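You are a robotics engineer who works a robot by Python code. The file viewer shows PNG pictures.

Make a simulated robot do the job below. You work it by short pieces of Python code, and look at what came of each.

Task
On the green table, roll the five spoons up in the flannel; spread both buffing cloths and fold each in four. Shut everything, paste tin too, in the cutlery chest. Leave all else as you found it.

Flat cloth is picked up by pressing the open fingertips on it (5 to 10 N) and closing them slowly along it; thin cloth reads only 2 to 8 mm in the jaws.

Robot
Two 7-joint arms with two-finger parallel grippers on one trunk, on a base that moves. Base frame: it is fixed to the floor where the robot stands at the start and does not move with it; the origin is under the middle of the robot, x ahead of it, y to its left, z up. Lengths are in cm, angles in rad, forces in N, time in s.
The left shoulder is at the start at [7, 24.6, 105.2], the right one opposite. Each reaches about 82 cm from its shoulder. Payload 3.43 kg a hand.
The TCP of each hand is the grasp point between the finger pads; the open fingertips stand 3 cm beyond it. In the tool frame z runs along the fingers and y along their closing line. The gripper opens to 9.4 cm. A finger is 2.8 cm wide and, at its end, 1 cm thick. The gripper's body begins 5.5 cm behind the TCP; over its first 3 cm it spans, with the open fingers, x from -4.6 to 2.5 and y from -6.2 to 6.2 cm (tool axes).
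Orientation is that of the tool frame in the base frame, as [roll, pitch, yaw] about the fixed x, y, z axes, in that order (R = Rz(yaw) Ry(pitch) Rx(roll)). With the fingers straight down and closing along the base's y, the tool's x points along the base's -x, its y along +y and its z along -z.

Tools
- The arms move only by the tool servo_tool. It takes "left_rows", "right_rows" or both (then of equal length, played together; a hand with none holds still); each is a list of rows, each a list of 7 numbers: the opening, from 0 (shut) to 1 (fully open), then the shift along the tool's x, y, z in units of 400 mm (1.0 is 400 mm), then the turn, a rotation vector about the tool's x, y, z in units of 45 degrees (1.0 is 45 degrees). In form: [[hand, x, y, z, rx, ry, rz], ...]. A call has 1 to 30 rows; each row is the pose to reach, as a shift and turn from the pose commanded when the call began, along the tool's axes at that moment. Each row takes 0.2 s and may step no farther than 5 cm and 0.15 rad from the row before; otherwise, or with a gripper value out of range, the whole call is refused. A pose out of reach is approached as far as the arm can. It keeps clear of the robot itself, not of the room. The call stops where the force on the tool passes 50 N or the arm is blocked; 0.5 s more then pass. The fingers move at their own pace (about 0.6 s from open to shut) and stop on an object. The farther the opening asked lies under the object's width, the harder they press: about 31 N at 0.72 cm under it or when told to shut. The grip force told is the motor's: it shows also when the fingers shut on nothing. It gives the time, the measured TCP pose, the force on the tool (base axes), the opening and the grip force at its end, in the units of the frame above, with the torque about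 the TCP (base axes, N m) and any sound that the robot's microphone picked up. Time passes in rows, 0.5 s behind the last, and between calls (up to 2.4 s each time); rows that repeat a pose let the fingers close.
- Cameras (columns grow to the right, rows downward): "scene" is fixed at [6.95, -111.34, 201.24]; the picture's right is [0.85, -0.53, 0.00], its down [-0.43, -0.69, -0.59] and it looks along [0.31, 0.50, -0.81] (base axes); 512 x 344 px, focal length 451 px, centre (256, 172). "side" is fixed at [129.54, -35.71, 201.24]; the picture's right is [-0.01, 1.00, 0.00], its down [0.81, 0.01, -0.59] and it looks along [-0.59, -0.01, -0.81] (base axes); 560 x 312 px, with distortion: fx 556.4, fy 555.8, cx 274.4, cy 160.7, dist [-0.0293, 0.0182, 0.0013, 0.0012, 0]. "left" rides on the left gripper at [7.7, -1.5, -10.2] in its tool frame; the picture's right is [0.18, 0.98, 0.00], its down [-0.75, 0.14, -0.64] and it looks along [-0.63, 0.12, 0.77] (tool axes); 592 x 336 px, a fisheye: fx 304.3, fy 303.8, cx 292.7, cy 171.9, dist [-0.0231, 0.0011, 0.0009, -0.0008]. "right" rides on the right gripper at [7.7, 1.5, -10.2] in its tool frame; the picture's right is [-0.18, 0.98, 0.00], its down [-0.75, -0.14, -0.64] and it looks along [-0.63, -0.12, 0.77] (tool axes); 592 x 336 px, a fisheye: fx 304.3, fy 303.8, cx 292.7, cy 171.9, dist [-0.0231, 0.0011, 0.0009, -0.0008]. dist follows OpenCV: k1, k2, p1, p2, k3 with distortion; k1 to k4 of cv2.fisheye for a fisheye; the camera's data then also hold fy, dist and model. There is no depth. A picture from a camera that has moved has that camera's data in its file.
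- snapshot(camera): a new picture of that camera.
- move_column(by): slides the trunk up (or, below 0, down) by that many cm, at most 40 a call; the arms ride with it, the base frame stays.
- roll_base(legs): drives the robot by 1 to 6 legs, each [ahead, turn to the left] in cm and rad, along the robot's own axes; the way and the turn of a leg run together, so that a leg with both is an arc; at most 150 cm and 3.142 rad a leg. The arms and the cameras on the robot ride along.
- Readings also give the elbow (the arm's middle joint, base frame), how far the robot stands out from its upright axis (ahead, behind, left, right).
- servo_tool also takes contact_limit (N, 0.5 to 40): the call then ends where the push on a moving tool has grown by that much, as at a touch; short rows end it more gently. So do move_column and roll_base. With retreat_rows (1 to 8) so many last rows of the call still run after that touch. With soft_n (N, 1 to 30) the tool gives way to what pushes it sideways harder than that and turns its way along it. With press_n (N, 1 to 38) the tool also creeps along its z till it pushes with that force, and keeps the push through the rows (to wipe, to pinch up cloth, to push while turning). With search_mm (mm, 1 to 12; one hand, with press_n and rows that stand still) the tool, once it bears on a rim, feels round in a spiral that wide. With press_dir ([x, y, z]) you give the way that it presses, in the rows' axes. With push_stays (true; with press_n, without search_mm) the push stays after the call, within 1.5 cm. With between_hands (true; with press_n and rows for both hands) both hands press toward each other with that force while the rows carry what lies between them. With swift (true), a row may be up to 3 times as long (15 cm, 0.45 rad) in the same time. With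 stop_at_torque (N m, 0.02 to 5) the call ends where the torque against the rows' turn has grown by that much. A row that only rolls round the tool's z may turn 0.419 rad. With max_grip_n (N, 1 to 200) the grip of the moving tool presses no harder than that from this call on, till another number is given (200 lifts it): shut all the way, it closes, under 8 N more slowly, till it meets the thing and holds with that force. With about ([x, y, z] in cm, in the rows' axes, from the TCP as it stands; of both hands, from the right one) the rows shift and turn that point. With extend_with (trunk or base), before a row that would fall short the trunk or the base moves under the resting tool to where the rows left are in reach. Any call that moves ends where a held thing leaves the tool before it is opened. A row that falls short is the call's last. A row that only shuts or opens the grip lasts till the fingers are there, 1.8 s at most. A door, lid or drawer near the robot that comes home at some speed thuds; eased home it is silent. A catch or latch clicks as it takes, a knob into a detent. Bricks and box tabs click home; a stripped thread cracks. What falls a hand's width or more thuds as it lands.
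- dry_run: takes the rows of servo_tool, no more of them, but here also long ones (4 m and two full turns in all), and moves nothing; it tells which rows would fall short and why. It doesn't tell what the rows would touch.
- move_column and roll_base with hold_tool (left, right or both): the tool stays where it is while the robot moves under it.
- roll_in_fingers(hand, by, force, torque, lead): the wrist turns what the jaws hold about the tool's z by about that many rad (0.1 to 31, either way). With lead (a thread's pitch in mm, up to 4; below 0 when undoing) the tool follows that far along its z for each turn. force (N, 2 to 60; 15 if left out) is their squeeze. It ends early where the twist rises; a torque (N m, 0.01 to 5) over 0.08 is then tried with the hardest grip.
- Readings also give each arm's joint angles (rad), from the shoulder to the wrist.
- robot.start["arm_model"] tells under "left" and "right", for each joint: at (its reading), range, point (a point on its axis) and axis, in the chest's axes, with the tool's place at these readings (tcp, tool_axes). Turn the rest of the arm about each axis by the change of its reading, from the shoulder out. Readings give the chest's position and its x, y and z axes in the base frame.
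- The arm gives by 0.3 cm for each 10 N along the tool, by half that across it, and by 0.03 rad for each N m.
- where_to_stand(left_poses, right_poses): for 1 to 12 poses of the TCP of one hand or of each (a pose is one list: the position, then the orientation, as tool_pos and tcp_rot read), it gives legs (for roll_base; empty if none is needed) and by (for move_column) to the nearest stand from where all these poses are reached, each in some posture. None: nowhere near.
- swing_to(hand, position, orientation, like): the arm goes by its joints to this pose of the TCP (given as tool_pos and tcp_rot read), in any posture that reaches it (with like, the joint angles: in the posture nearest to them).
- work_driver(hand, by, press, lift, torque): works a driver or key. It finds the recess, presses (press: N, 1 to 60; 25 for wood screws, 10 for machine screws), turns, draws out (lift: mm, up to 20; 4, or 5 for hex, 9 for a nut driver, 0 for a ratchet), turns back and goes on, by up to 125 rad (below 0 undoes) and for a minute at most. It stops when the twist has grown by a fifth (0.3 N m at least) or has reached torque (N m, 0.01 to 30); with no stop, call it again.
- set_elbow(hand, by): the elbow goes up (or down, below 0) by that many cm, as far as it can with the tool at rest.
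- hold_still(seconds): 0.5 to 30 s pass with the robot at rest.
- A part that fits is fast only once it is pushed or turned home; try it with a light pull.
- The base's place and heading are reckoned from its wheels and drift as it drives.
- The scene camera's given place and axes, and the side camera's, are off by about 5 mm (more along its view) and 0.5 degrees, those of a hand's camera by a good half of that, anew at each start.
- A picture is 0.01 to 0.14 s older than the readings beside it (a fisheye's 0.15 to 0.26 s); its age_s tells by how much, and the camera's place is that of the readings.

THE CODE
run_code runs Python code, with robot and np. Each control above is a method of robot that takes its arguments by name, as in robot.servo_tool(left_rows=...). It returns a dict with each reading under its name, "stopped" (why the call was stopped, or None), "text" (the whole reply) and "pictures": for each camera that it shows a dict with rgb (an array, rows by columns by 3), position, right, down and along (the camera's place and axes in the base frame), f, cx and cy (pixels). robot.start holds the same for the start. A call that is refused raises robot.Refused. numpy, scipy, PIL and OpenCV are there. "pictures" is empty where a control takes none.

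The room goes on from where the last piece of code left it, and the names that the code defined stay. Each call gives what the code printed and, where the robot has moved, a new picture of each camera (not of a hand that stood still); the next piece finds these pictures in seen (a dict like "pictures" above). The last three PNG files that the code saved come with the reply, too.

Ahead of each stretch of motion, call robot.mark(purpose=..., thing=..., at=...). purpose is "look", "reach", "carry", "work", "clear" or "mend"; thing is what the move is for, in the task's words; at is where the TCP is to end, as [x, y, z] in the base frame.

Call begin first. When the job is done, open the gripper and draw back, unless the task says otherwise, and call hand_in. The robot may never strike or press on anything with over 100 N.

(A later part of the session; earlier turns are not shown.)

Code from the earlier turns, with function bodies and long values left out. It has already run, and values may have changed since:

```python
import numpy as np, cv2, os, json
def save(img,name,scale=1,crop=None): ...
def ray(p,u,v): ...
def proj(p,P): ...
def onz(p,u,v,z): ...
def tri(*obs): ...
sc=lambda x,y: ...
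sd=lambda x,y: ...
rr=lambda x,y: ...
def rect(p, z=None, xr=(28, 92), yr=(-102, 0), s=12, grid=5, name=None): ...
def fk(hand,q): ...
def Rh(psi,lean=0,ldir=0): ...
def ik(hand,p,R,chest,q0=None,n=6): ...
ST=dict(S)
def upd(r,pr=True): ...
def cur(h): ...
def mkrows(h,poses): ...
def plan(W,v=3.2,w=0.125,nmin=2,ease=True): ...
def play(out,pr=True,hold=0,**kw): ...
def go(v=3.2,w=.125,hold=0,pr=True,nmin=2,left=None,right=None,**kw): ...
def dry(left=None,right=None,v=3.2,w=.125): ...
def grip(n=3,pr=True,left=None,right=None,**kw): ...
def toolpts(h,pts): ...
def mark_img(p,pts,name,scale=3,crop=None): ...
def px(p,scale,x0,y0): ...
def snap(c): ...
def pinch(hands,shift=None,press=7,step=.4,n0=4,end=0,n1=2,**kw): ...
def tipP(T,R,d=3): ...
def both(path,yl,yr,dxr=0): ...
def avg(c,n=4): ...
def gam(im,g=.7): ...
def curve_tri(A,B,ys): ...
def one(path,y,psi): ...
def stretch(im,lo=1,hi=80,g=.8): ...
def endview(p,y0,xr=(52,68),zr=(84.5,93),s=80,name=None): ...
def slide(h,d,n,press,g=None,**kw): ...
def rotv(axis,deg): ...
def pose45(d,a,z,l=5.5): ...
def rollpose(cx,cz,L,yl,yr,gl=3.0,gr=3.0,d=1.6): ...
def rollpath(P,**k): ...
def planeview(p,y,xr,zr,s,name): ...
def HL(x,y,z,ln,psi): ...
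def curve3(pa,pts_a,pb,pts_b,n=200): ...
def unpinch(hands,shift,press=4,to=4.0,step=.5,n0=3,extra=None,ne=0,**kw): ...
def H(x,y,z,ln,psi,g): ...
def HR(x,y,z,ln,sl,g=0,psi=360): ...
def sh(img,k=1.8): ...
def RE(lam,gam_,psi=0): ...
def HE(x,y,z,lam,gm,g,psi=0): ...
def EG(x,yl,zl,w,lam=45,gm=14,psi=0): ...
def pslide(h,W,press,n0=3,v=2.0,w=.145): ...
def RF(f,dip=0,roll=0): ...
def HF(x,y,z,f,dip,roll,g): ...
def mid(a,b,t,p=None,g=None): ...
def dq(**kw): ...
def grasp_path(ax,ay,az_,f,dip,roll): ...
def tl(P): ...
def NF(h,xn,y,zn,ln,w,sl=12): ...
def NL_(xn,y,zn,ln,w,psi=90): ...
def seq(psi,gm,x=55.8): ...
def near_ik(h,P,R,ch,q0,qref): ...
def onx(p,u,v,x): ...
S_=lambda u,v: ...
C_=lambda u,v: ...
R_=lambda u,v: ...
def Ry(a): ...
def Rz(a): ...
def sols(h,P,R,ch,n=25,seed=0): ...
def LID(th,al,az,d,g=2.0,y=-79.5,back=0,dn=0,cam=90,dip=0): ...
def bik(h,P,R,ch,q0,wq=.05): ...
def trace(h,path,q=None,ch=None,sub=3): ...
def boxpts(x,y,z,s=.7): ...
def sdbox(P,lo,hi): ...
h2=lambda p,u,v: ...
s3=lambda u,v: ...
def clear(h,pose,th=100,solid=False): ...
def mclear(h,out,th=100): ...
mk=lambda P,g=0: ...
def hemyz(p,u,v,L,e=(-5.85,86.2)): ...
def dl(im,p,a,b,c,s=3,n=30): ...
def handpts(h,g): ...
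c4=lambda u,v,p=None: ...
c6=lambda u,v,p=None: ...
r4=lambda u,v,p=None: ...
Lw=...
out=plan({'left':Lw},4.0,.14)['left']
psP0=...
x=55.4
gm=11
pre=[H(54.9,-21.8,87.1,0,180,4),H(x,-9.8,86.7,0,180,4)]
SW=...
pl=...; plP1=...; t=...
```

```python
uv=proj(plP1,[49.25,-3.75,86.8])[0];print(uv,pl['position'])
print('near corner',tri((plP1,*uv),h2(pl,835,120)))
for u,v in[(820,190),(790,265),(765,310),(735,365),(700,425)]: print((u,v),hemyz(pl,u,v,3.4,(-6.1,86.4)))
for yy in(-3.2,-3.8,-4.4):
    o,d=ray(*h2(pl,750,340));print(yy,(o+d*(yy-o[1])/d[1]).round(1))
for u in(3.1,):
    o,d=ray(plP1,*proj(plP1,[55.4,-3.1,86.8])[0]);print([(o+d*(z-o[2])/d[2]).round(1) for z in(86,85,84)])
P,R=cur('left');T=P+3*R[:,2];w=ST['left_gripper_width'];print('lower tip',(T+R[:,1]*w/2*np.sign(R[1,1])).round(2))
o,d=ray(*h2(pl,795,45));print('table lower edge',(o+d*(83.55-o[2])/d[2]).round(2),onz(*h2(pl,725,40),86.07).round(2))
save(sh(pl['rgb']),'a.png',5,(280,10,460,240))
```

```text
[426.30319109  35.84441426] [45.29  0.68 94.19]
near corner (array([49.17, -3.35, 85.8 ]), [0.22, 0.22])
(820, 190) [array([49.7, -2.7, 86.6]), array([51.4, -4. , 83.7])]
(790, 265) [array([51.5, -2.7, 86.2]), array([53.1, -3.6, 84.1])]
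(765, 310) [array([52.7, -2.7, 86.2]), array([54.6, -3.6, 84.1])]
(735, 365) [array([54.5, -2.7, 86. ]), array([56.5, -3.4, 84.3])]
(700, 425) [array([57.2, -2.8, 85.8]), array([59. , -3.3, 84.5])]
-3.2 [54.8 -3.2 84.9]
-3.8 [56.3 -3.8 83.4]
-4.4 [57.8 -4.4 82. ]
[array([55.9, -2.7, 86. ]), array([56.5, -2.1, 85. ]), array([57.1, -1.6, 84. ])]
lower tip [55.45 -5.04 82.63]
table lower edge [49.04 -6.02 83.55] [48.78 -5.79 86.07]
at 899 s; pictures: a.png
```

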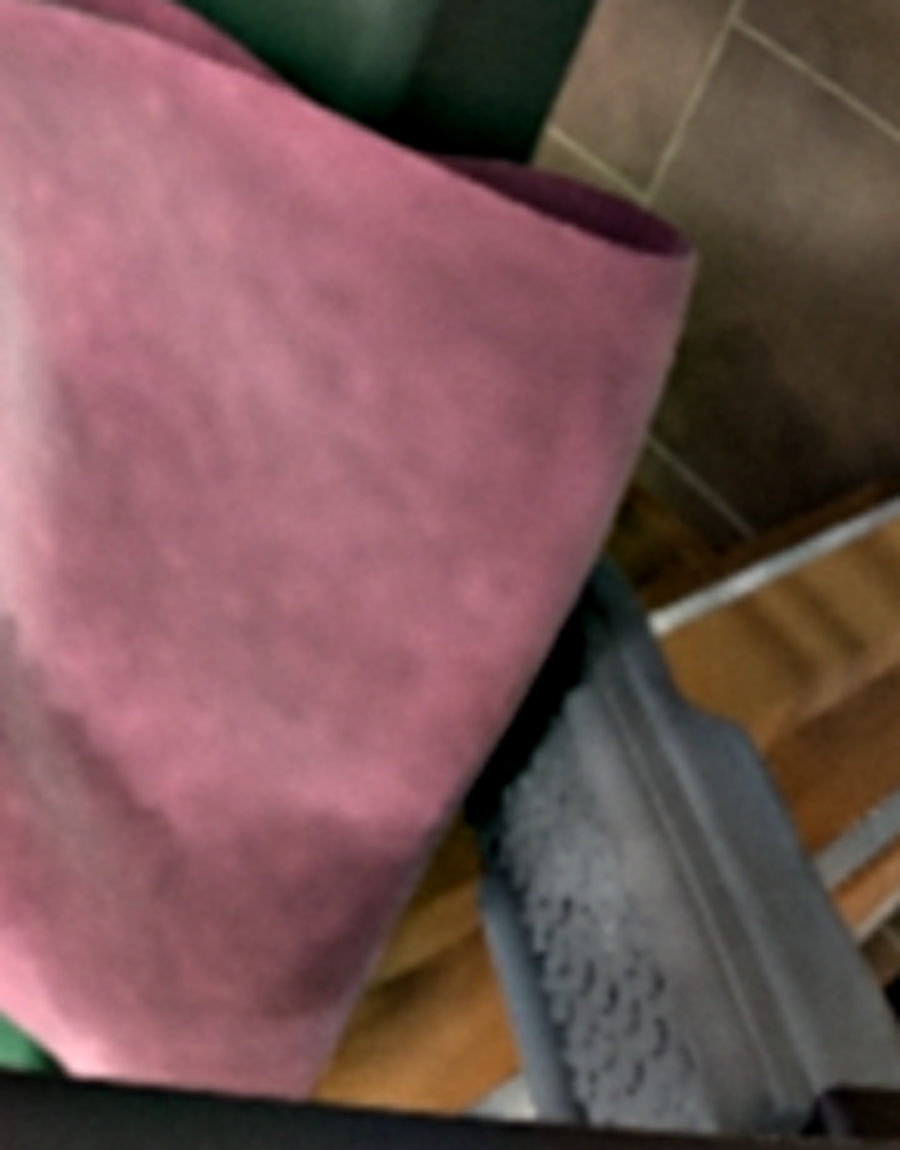

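```python
G=[EG(x,-5.25,83.8,8.0,54,gm,180),EG(x,-5.15,85,6.0,55,gm,180),EG(x,-5.25,86,4.2,56,gm,180),EG(x,-5.45,86.75,2.6,56,gm,180),EG(x,-5.55,87.1,1.2,56,gm,180),EG(x,-5.6,87.3,0,56,gm,180)]
t=dq(left=G,v=.45);print(t)
if 'every row is in reach' in t:
    r=go(left=G,v=.42,hold=1,contact_limit=7)
    pl=avg('left');save(pl['rgb'],'a.png',2);ps=avg('side');save(sh(ps['rgb'])[130:230,320:450],'b.png',7)
```

```text
every row is in reach
t 901.9 stopped: None
  left [54.82, -3.17, 88.98] [-2.155, 0.101, -2.979] F [0.6, -0.8, -0.3] w 1.29 g 29.7 q [ 1.93  1.34  0.33  0.94  0.58 -1.86 -0.27] el [30.3, -7.0, 117.3]
  right [63.48, -104.49, 110.22] [-3.142, -0.002, -1.571] F [0.4, 0.2, 0.0] w 9.25 g 0.0 q [ 1.46  1.25  2.04  1.58 -0.61 -2.52 -0.27] el [32.7, -110.9, 117.3]
at 902 s; pictures: scene, left, side, a.png, b.png
```

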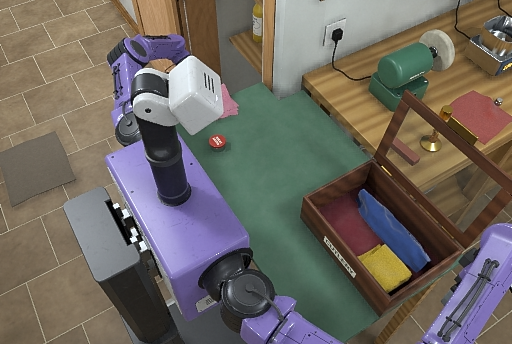

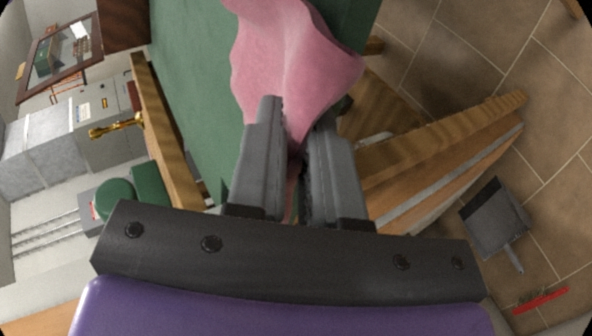

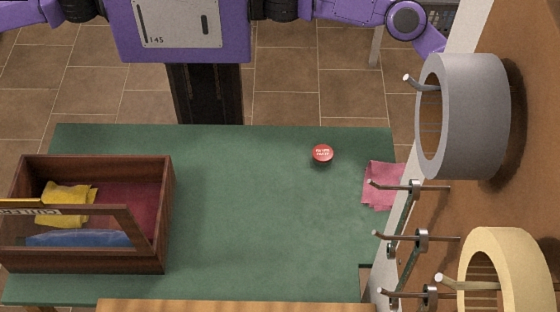

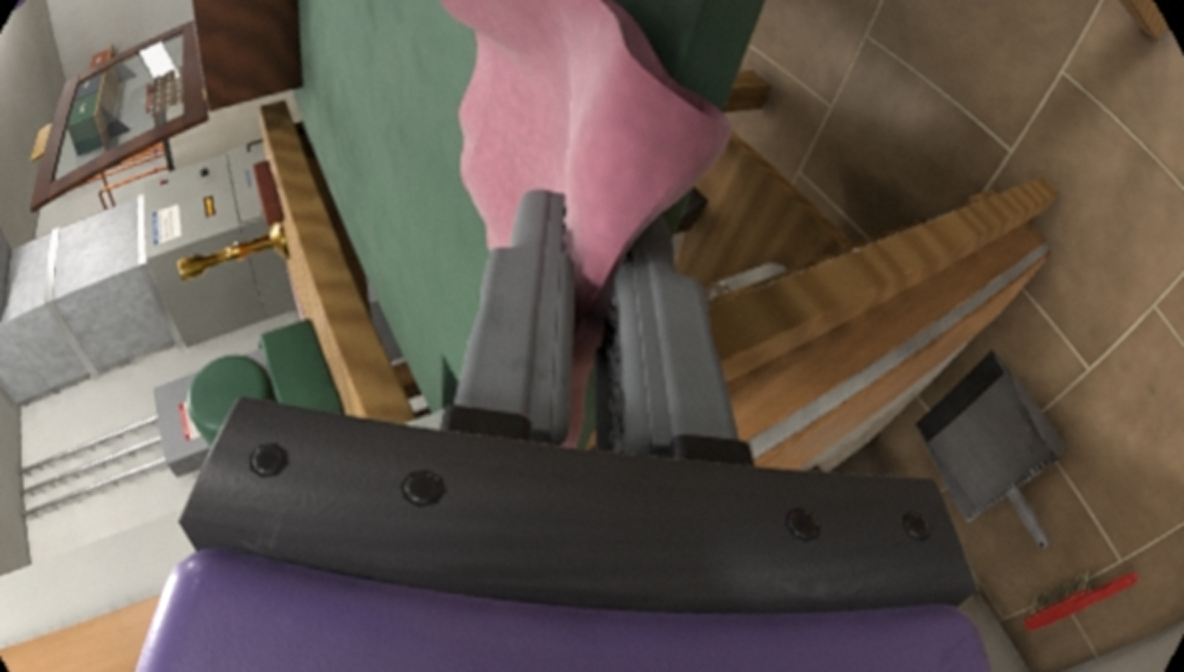

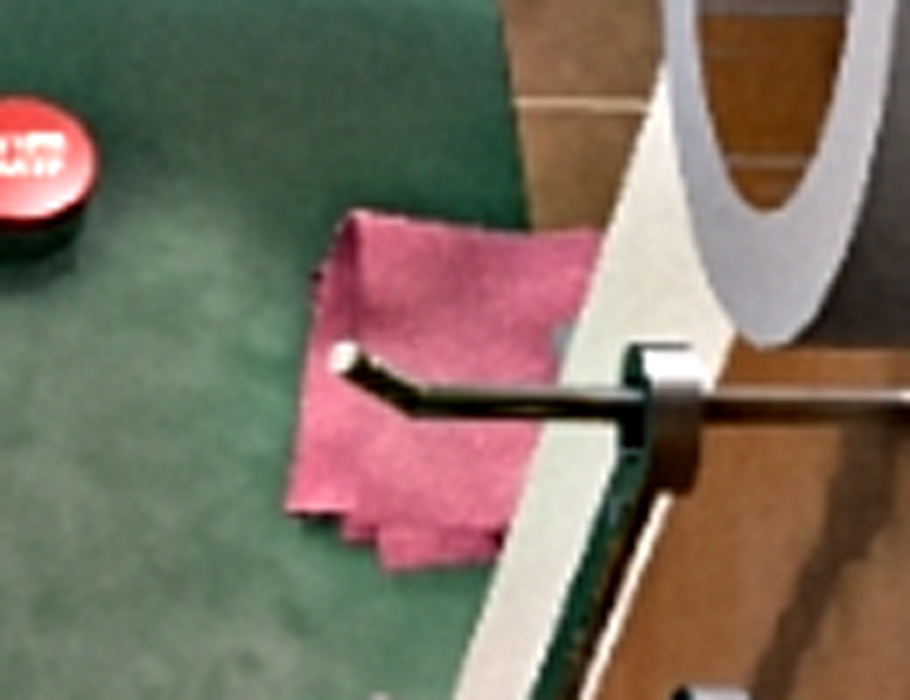

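```python
robot.mark(purpose='carry',thing='pink buffing cloth',at=[61,-70.5,93])
L=[HE(x,-6.0,89.7,54,gm,0,180),HE(x,-7.4,93.8,48,gm,0,180),HE(x+.2,-9.8,98.5,41,gm,0,180),HE(x+.6,-17,103,34,gm,0,180)]
t=dq(left=L);print(t)
if 'every row is in reach' in t:
    r=go(left=L,v=1.8)
    pl=avg('left');save(pl['rgb'],'a.png',2);ps=avg('side');save(sh(ps['rgb'])[100:220,290:440],'b.png',7);pc=avg('scene');save(pc['rgb'],'c.png',6,(180,40,300,160))
```

```text
every row is in reach
t 905.3 stopped: None
  left [55.31, -15.32, 105.51] [-2.538, 0.162, -3.033] F [-0.1, -0.1, -0.5] w 0.71 g 11.2 q [ 2.39  1.86  1.01  1.85 -0.51 -1.94  0.82] el [19.3, -6.3, 111.9]
  right [63.48, -104.48, 110.22] [-3.142, -0.002, -1.571] F [0.5, 0.4, 0.4] w 9.25 g 0.0 q [ 1.46  1.25  2.04  1.58 -0.61 -2.52 -0.27] el [32.7, -110.9, 117.3]
at 906 s; pictures: scene, left, side, a.png, b.png, c.png
```

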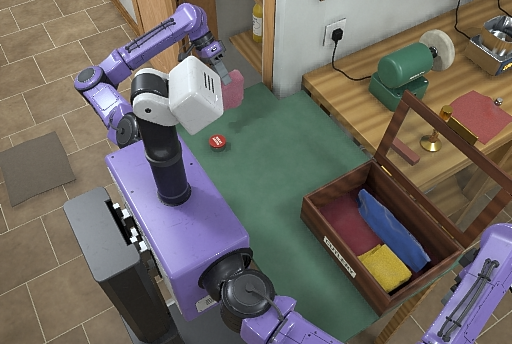

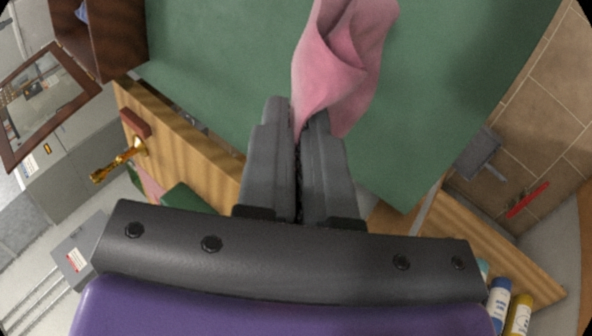

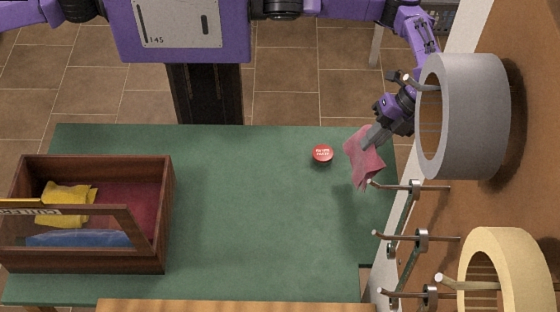

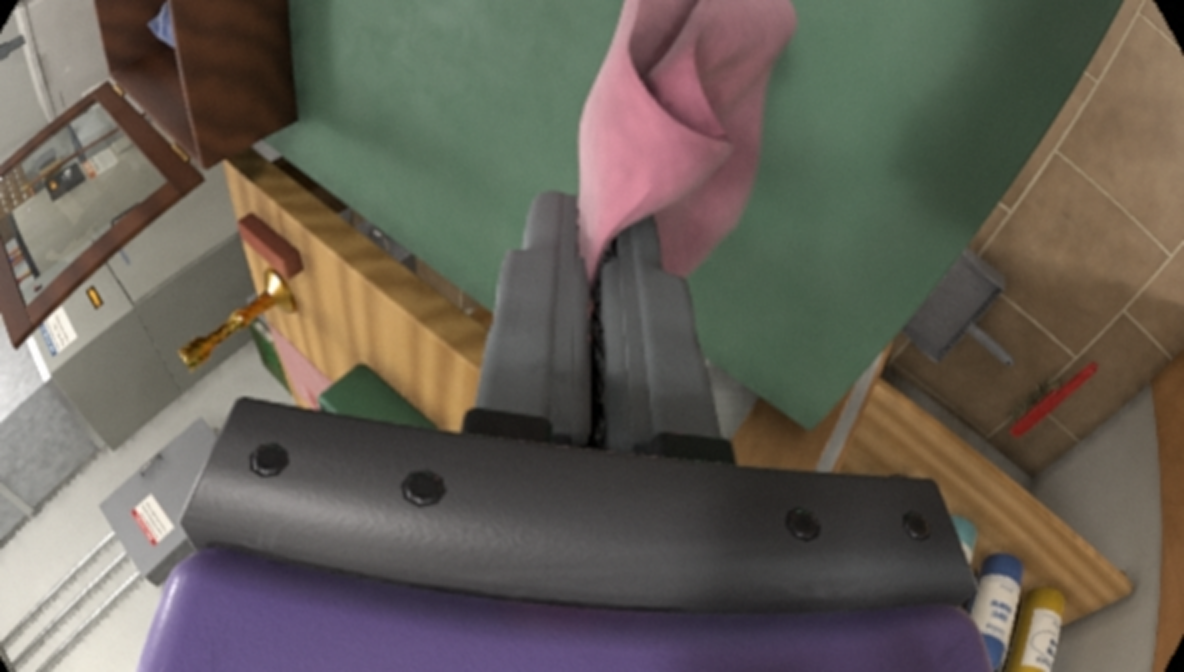

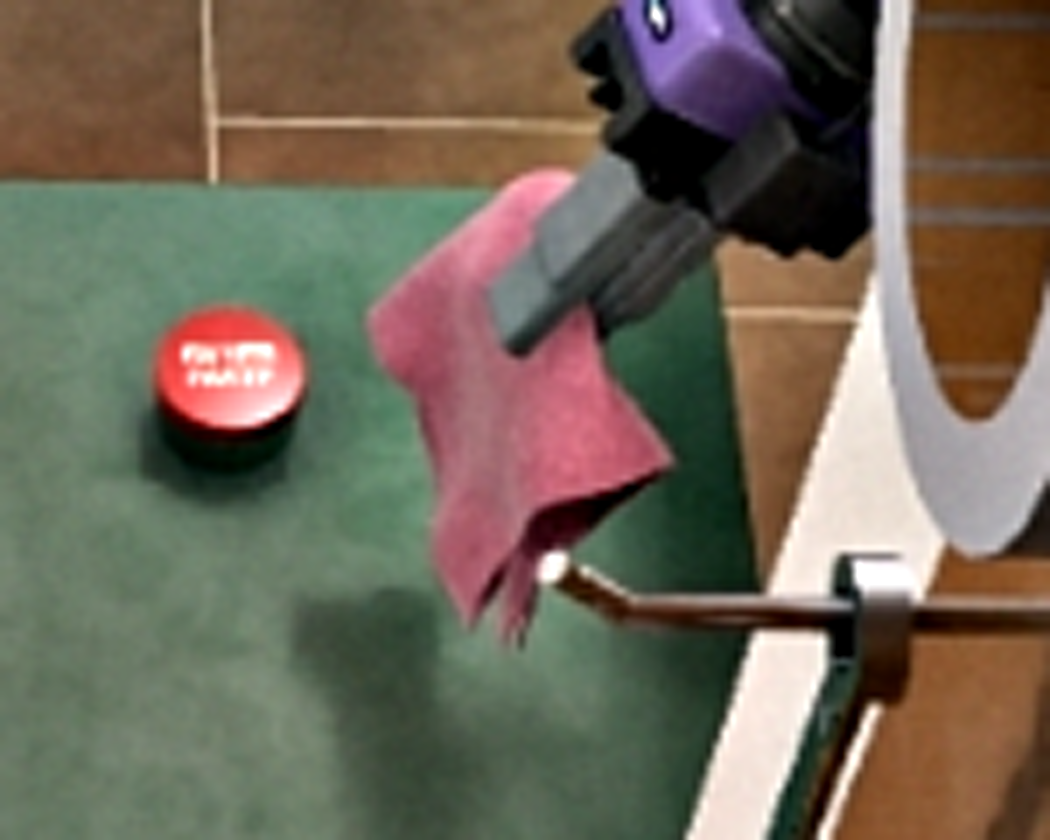

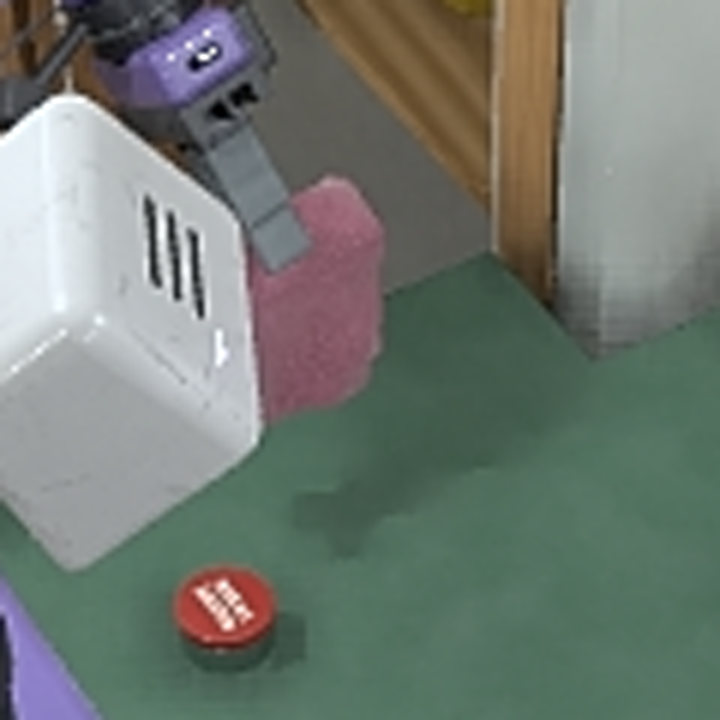

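```python
s7=lambda u,v:(ps,290+u/7-.43,100+v/7-.43)
cc=lambda u,v:(pc,180+u/6-.417,40+v/6-.417)
P,R=cur('left');print('tip',(P+3*R[:,2]).round(1))
for nm,(u,v),xs in[('far top pair',(472,628),(59.5,60.5,61.5)),('far bottom pair',(515,645),(60.5,61.5,62.5)),('far fold corner',(675,462),(61,62)),('near end',(370,320),(49.5,50.5,51.5)),('near fold corner',(550,172),(50,51))]:
    print(nm,[onx(*s7(u,v),a).round(1) for a in xs])
print(tri(s7(472,628),cc(365,392)),tri(s7(515,645),cc(380,350)),tri(s7(675,462),cc(335,178)))
for u,v in[(792,20),(750,200),(685,277),(733,147)]:
    o,d=ray(*h2(pl,u,v));print((u,v),[(o+d*(z-o[2])/d[2]).round(1) for z in(103,96,94)])
```

```text
tip [ 55.9 -17.  103.1]
far top pair [array([ 59.5, -17.7,  93.7]), array([ 60.5, -18. ,  95.2]), array([ 61.5, -18.2,  96.7])]
far bottom pair [array([ 60.5, -16.5,  94.2]), array([ 61.5, -16.7,  95.8]), array([ 62.5, -17. ,  97.3])]
far fold corner [array([ 61. , -13.1, 105.3]), array([ 62. , -13.4, 106.7])]
near end [array([ 49.5, -20.9,  97.2]), array([ 50.5, -21. ,  98.5]), array([ 51.5, -21.2,  99.8])]
near fold corner [array([ 50. , -16. , 105.7]), array([ 51. , -16.2, 106.9])]
(array([ 58.78, -17.72,  92.22]), [0.29, 0.29]) (array([ 60.42, -16.64,  93.73]), [0.31, 0.31]) (array([ 60.07, -12.98, 103.63]), [0.33, 0.33])
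(792, 20) [array([ 48.5, -14.3, 103. ]), array([ 50.4, -16. ,  96. ]), array([ 50.9, -16.4,  94. ])]
(750, 200) [array([ 52.3, -13.7, 103. ]), array([ 56.7, -15. ,  96. ]), array([ 58. , -15.4,  94. ])]
(685, 277) [array([ 55. , -14.3, 103. ]), array([ 61.3, -16.1,  96. ]), array([ 63.1, -16.6,  94. ])]
(733, 147) [array([ 51.4, -14.4, 103. ]), array([ 55.2, -16.2,  96. ]), array([ 56.3, -16.8,  94. ])]
at 906 s; pictures: none, as the robot has not moved
```

```python
X=61.3
C=[HE(57,-28,108,33,gm,0,180),HE(59,-48,112,32,gm,0,180),HE(60.8,-72,111.5,31,gm,0,180),HE(X,-82,107,30,gm,0,180),HE(X,-84.2,101.5,30,gm,0,180)]
D=[HE(X,-83.3,99.8,29,gm,0,180),HE(X,-80.8,97.3,26,gm,0,180),HE(X,-77.5,94.2,22,gm,0,180),HE(X,-74.6,91.4,18,gm,0,180),HE(X,-72.6,89.9,15,gm,0,180)]
out=plan({'left':C+D},3.2,.12)['left'];print(mclear('left',out));print(clear('left',D[-1]))
t=dq(left=C+D);print(t);t2=dq(left=C);print(t2)
if 'every row is in reach' in t and 'every row is in reach' in t2:
    r=go(left=C,v=3.2)
    pl=avg('left');save(pl['rgb'],'a.png',2);pr_=avg('right');save(pr_['rgb'],'b.png',4,(200,120,420,260));pc=avg('scene');save(pc['rgb'],'c.png',6,(320,180,450,310));ps=avg('side')
```

```text
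[42.6, 40.3, 37.9, 35.4, 32.9, 30.4, 28.0, 25.7, 23.5, 21.4, 19.4, 17.6, 15.9, 14.5, 13.8, 13.6, 14.0, 14.4, 14.3, 13.6, 12.4, 10.9, 9.0, 6.9, 5.9, 5.0, 3.7, 2.9, 1.9, 1.5]
{'fing': (4.2, 16.3, 31.8), 'body': (1.9, 13.7, 26.5), 'rear': (1.5, 12.7, 20.9), 'cam': (2.5, 24.9, 34.7)}
every row is in reach
every row is in reach
t 911.7 stopped: None
  left [60.44, -82.74, 104.03] [-2.609, 0.168, -3.051] F [-0.5, -0.3, 0.3] w 0.71 g 11.6 q [ 2.12 -0.19  1.1   1.37 -0.78 -0.75  1.6 ] el [46.3, -43.2, 130.6]
  right [63.49, -104.51, 110.2] [-3.142, -0.002, -1.571] F [0.2, 0.3, 0.3] w 9.25 g 0.1 q [ 1.46  1.25  2.04  1.58 -0.61 -2.52 -0.27] el [32.7, -110.9, 117.3]
at 913 s; pictures: scene, left, side, a.png, b.png, c.png
```

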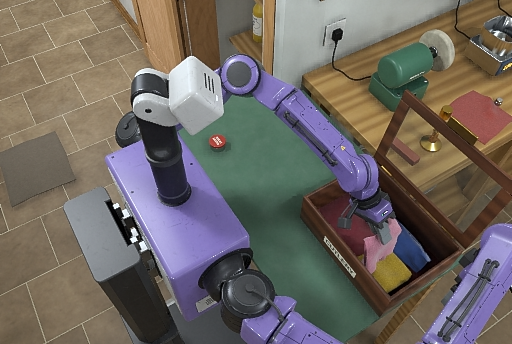

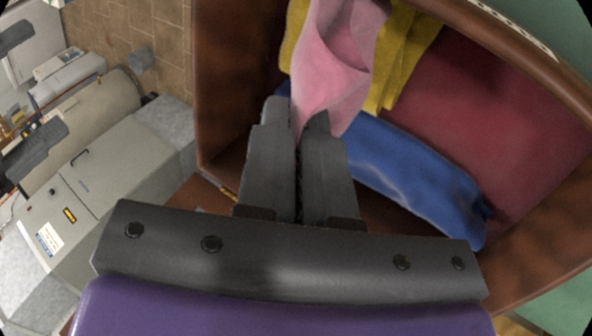

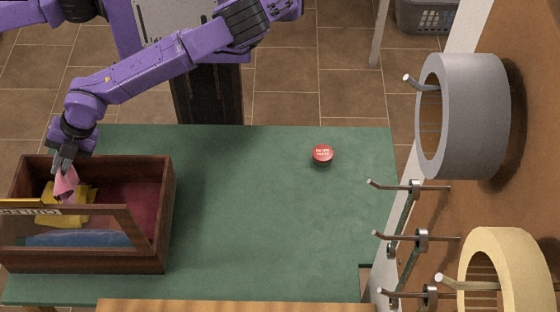

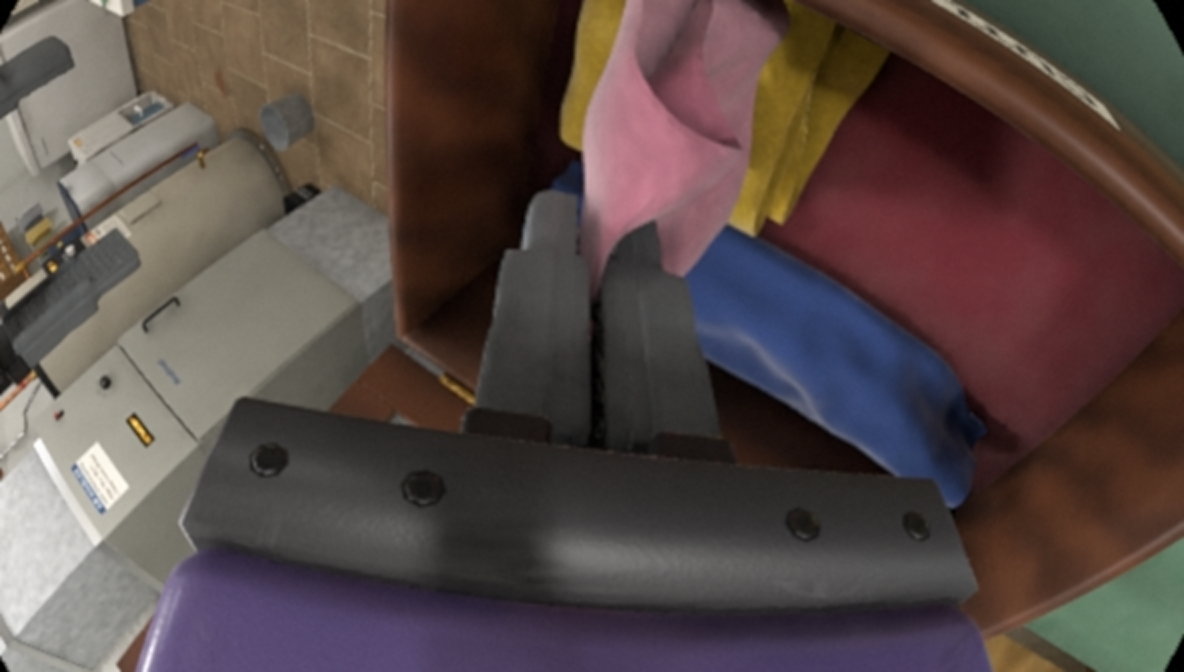

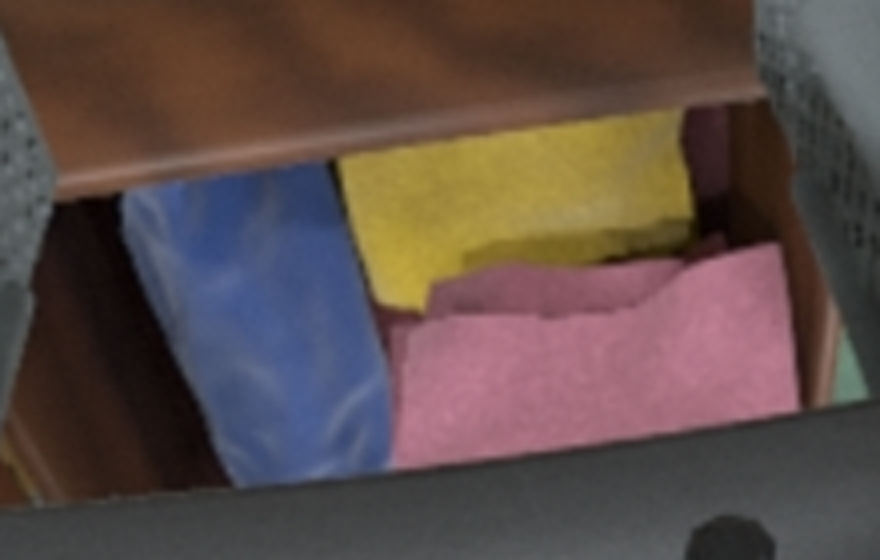

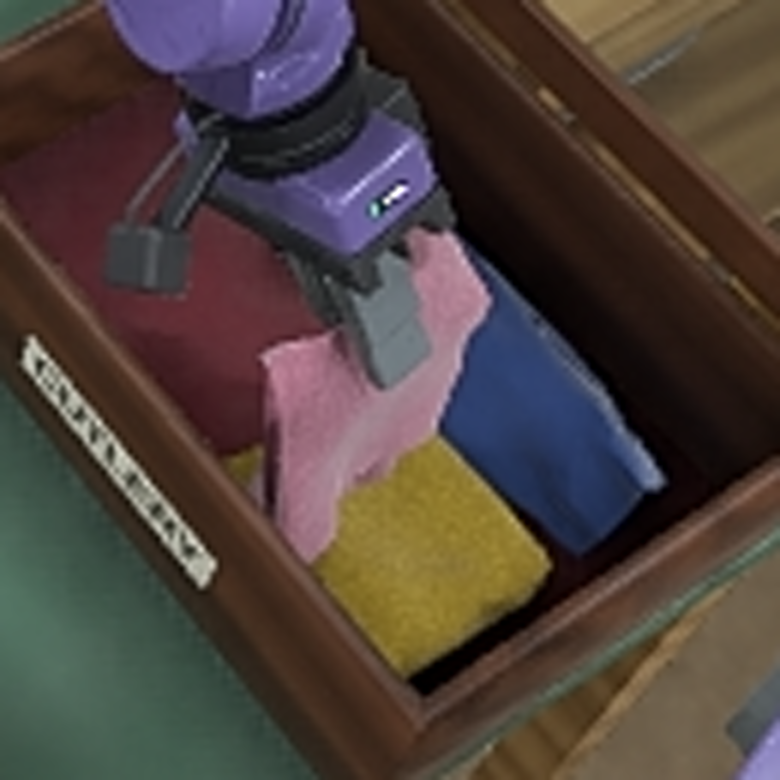

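```python
c6=lambda u,v,p=None:(pc if p is None else p,320+u/6-.417,180+v/6-.417)
print('near end',tri(r4(778,243),c6(310,563)))
def ony(p,u,v,y):
    o,d=ray(p,u,v);return o+d*(y-o[1])/d[1]
for nm,(u,v) in[('far top',(410,325)),('far 2',(432,285)),('mid2',(500,263)),('near2',(722,236))]: print(nm,[ony(*r4(u,v),y).round(1) for y in(-83.5,-85,-86)])
save(sh(ps['rgb']),'a.png',10,(20,150,120,240))
```

```text
near end (array([ 54.93, -88.23,  95.67]), [0.34, 0.34])
far top [array([ 66.1, -83.5,  91.8]), array([ 65.9, -85. ,  93.2]), array([ 65.7, -86. ,  94.2])]
far 2 [array([ 65.3, -83.5,  90. ]), array([ 65.1, -85. ,  91.5]), array([ 65. , -86. ,  92.6])]
mid2 [array([ 62.9, -83.5,  89.3]), array([ 62.8, -85. ,  90.9]), array([ 62.8, -86. ,  92. ])]
near2 [array([ 55. , -83.5,  89.6]), array([ 55.4, -85. ,  91.2]), array([ 55.6, -86. ,  92.3])]
at 913 s; pictures: a.png
```

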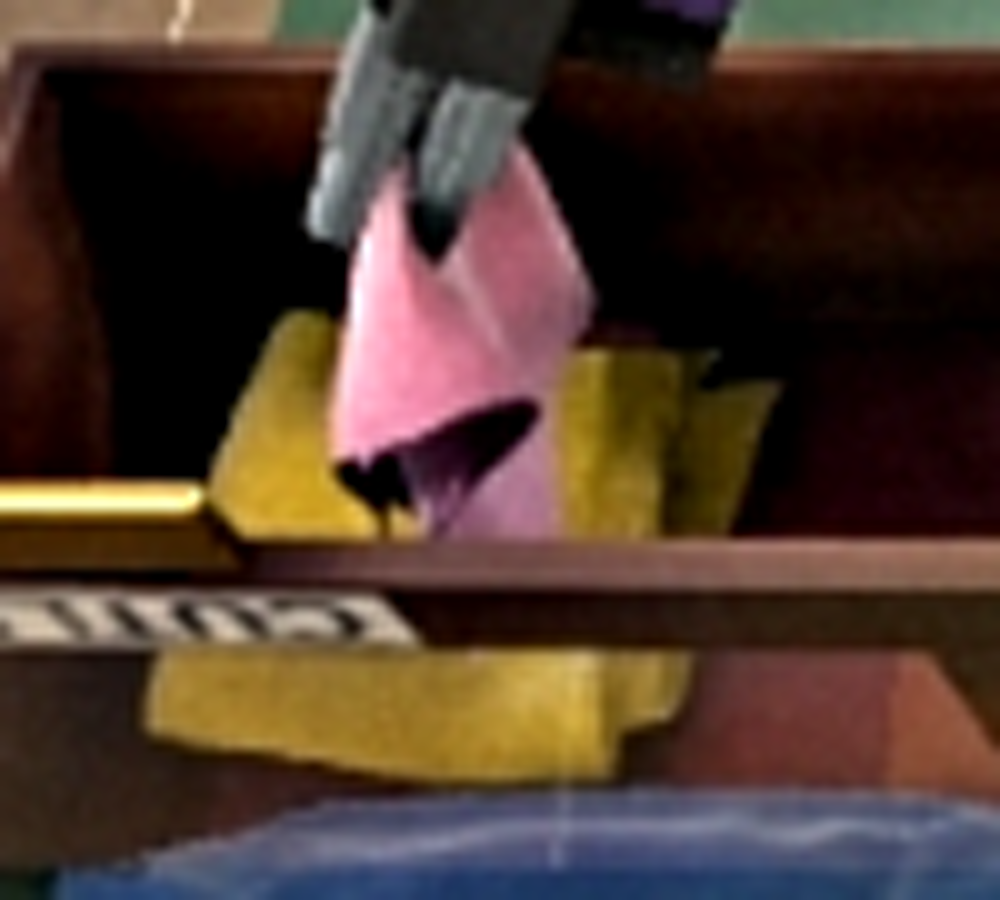

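```python
X=61.6
D=[HE(X,-82.6,100.3,29,gm,0,180),HE(X,-80.0,97.6,26,gm,0,180),HE(X,-76.8,94.5,21,gm,0,180),HE(X,-73.8,91.6,16,gm,0,180),HE(X,-71.8,90.0,13,gm,0,180)]
print(clear('left',D[-1]));t=dq(left=D);print(t)
if 'every row is in reach' in t:
    r=go(left=D,v=1.0,contact_limit=6)
    pl=avg('left');save(pl['rgb'],'a.png',2);pr_=avg('right');save(pr_['rgb'],'b.png',4,(200,120,420,260));pc=avg('scene');ps=avg('side');save(np.hstack([pc['rgb'][170:300,300:430],sh(ps['rgb'])[130:260,50:180]]),'c.png',5)
```

```text
{'fing': (4.5, 16.0, 31.5), 'body': (1.5, 13.4, 26.3), 'rear': (1.8, 12.5, 20.6), 'cam': (2.6, 24.6, 34.4)}
every row is in reach
t 921.9 stopped: None
  left [61.02, -71.2, 92.87] [-2.911, 0.187, -3.096] F [-0.3, -0.4, 0.2] w 0.71 g 11.3 q [ 2.11 -0.14  0.86  1.57 -0.87 -0.75  1.63] el [47.1, -41.4, 130.2]
  right [63.48, -104.52, 110.2] [-3.142, -0.002, -1.571] F [0.4, 0.5, 0.2] w 9.25 g 0.0 q [ 1.46  1.25  2.04  1.58 -0.61 -2.52 -0.27] el [32.7, -110.9, 117.3]
at 922 s; pictures: scene, left, side, a.png, b.png, c.png
```

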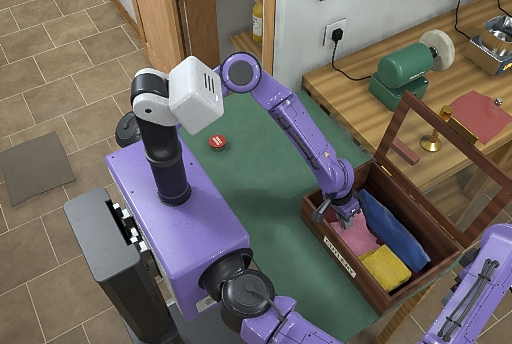

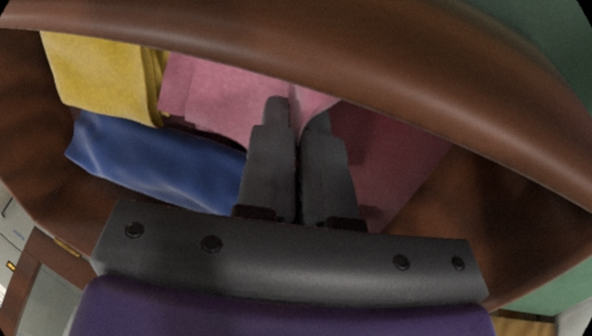

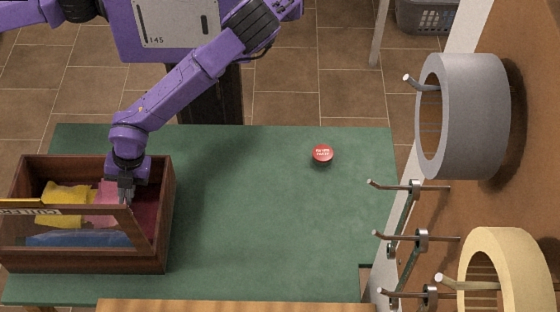

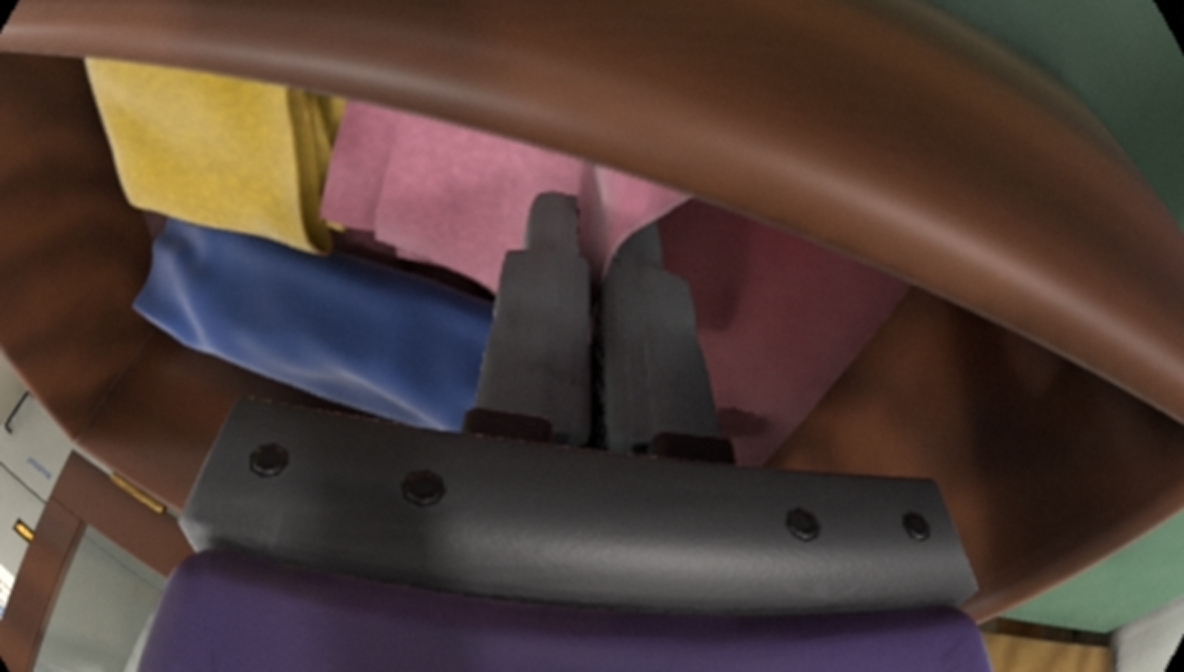

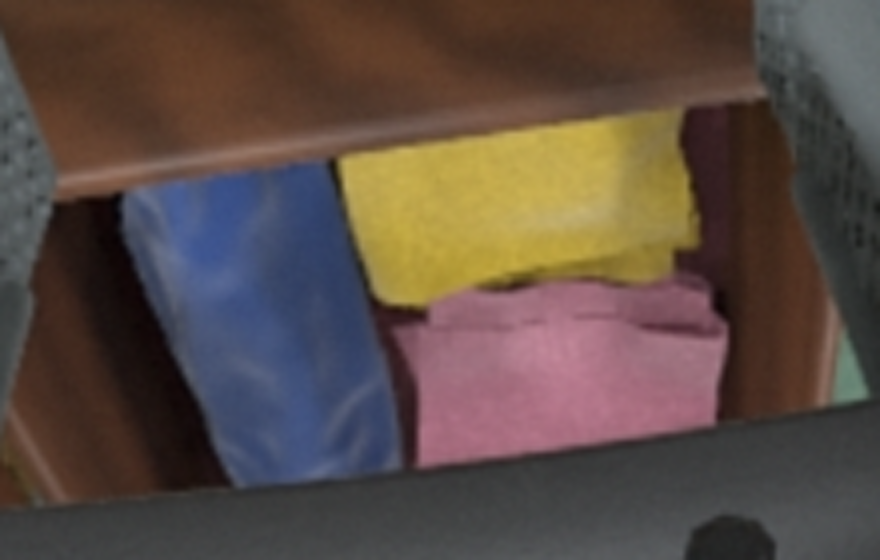

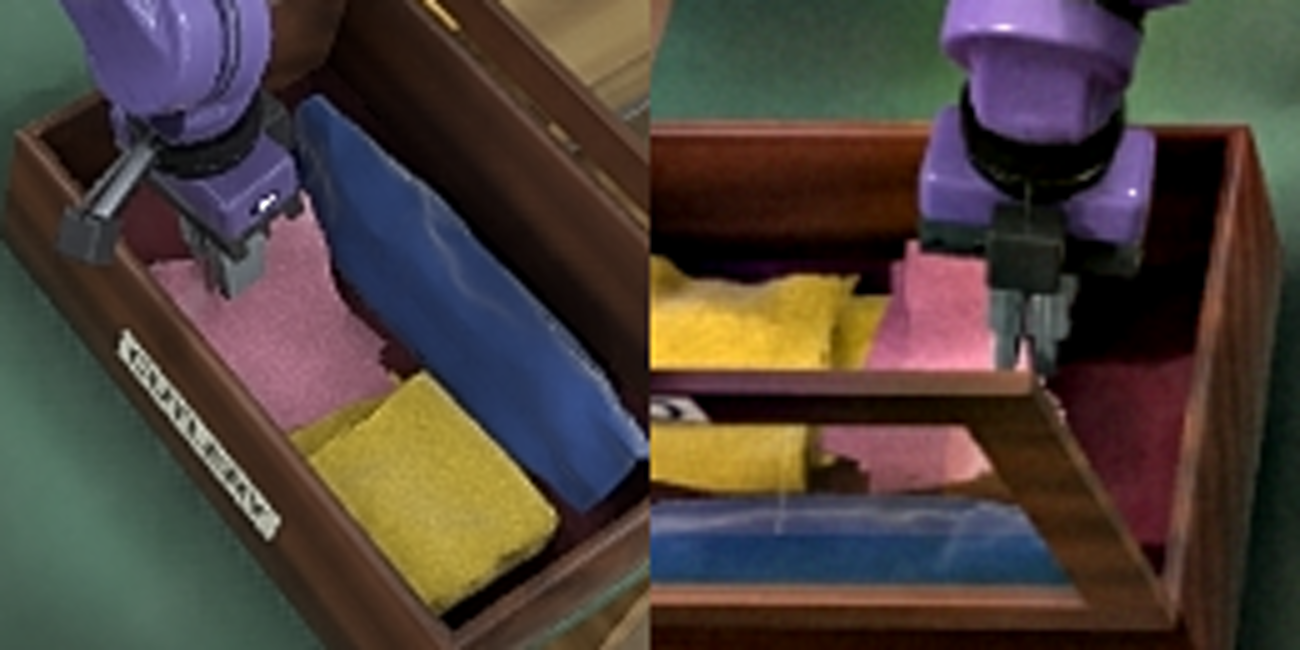

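```python
robot.mark(purpose='clear',thing='pink buffing cloth',at=[60,-68,104])
E=[HE(X,-71.3,90.05,11,gm,1.8,180),HE(X,-70.7,90.15,8,gm,3.0,180),HE(X,-70.0,90.4,5,gm,4.2,180),HE(X,-69.3,91.2,3,gm,5.0,180)]
E2=[HE(X,-69.0,92.3,2,gm,5.5,180),HE(X,-68.8,94,2,10,6,180),HE(X,-68.7,96,1,9,6.5,180),HE(X,-68.7,98,1,8,7,180),HE(X,-68.7,99.5,0,7,7.4,180),HE(X,-68.7,100.3,0,6,7.6,180)]
out={'left':plan({'left':E},.45,.05)['left']+[(P,R,g/9.41) for P,R,g in E2]}
print(len(out['left']),mclear('left',out['left']));t=dq(left=E+E2);print(t)
if 'every row is in reach' in t and min(mclear('left',out['left']))>.6:
    r=play(out)
    pl=avg('left');save(pl['rgb'],'a.png',2);pc=avg('scene');ps=avg('side');pr_=avg('right');save(np.hstack([pc['rgb'][170:300,300:430],sh(ps['rgb'])[130:260,50:180]]),'c.png',5);rect(pl,87.8,(52,78),(-90,-60),28,2,'b.png')
```

```text
14 [1.5, 1.3, 1.2, 1.0, 0.9, 1.0, 1.2, 1.4, 2.2, 1.8, 1.9, 2.0, 2.6, 3.2]
every row is in reach
t 925.5 stopped: None
  left [61.29, -68.67, 103.31] [-3.14, 0.103, -3.138] F [-0.3, 0.4, -0.3] w 7.43 g 0.2 q [ 2.25 -0.1   0.98  1.45 -0.47 -1.31  1.58] el [45.0, -40.49, 133.8]
  right [63.49, -104.49, 110.21] [-3.142, -0.002, -1.571] F [0.5, 0.3, 0.4] w 9.25 g 0.0 q [ 1.46  1.25  2.04  1.58 -0.6  -2.52 -0.27] el [32.8, -110.8, 117.3]
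at 925 s; pictures: scene, left, side, a.png, c.png, b.png
```

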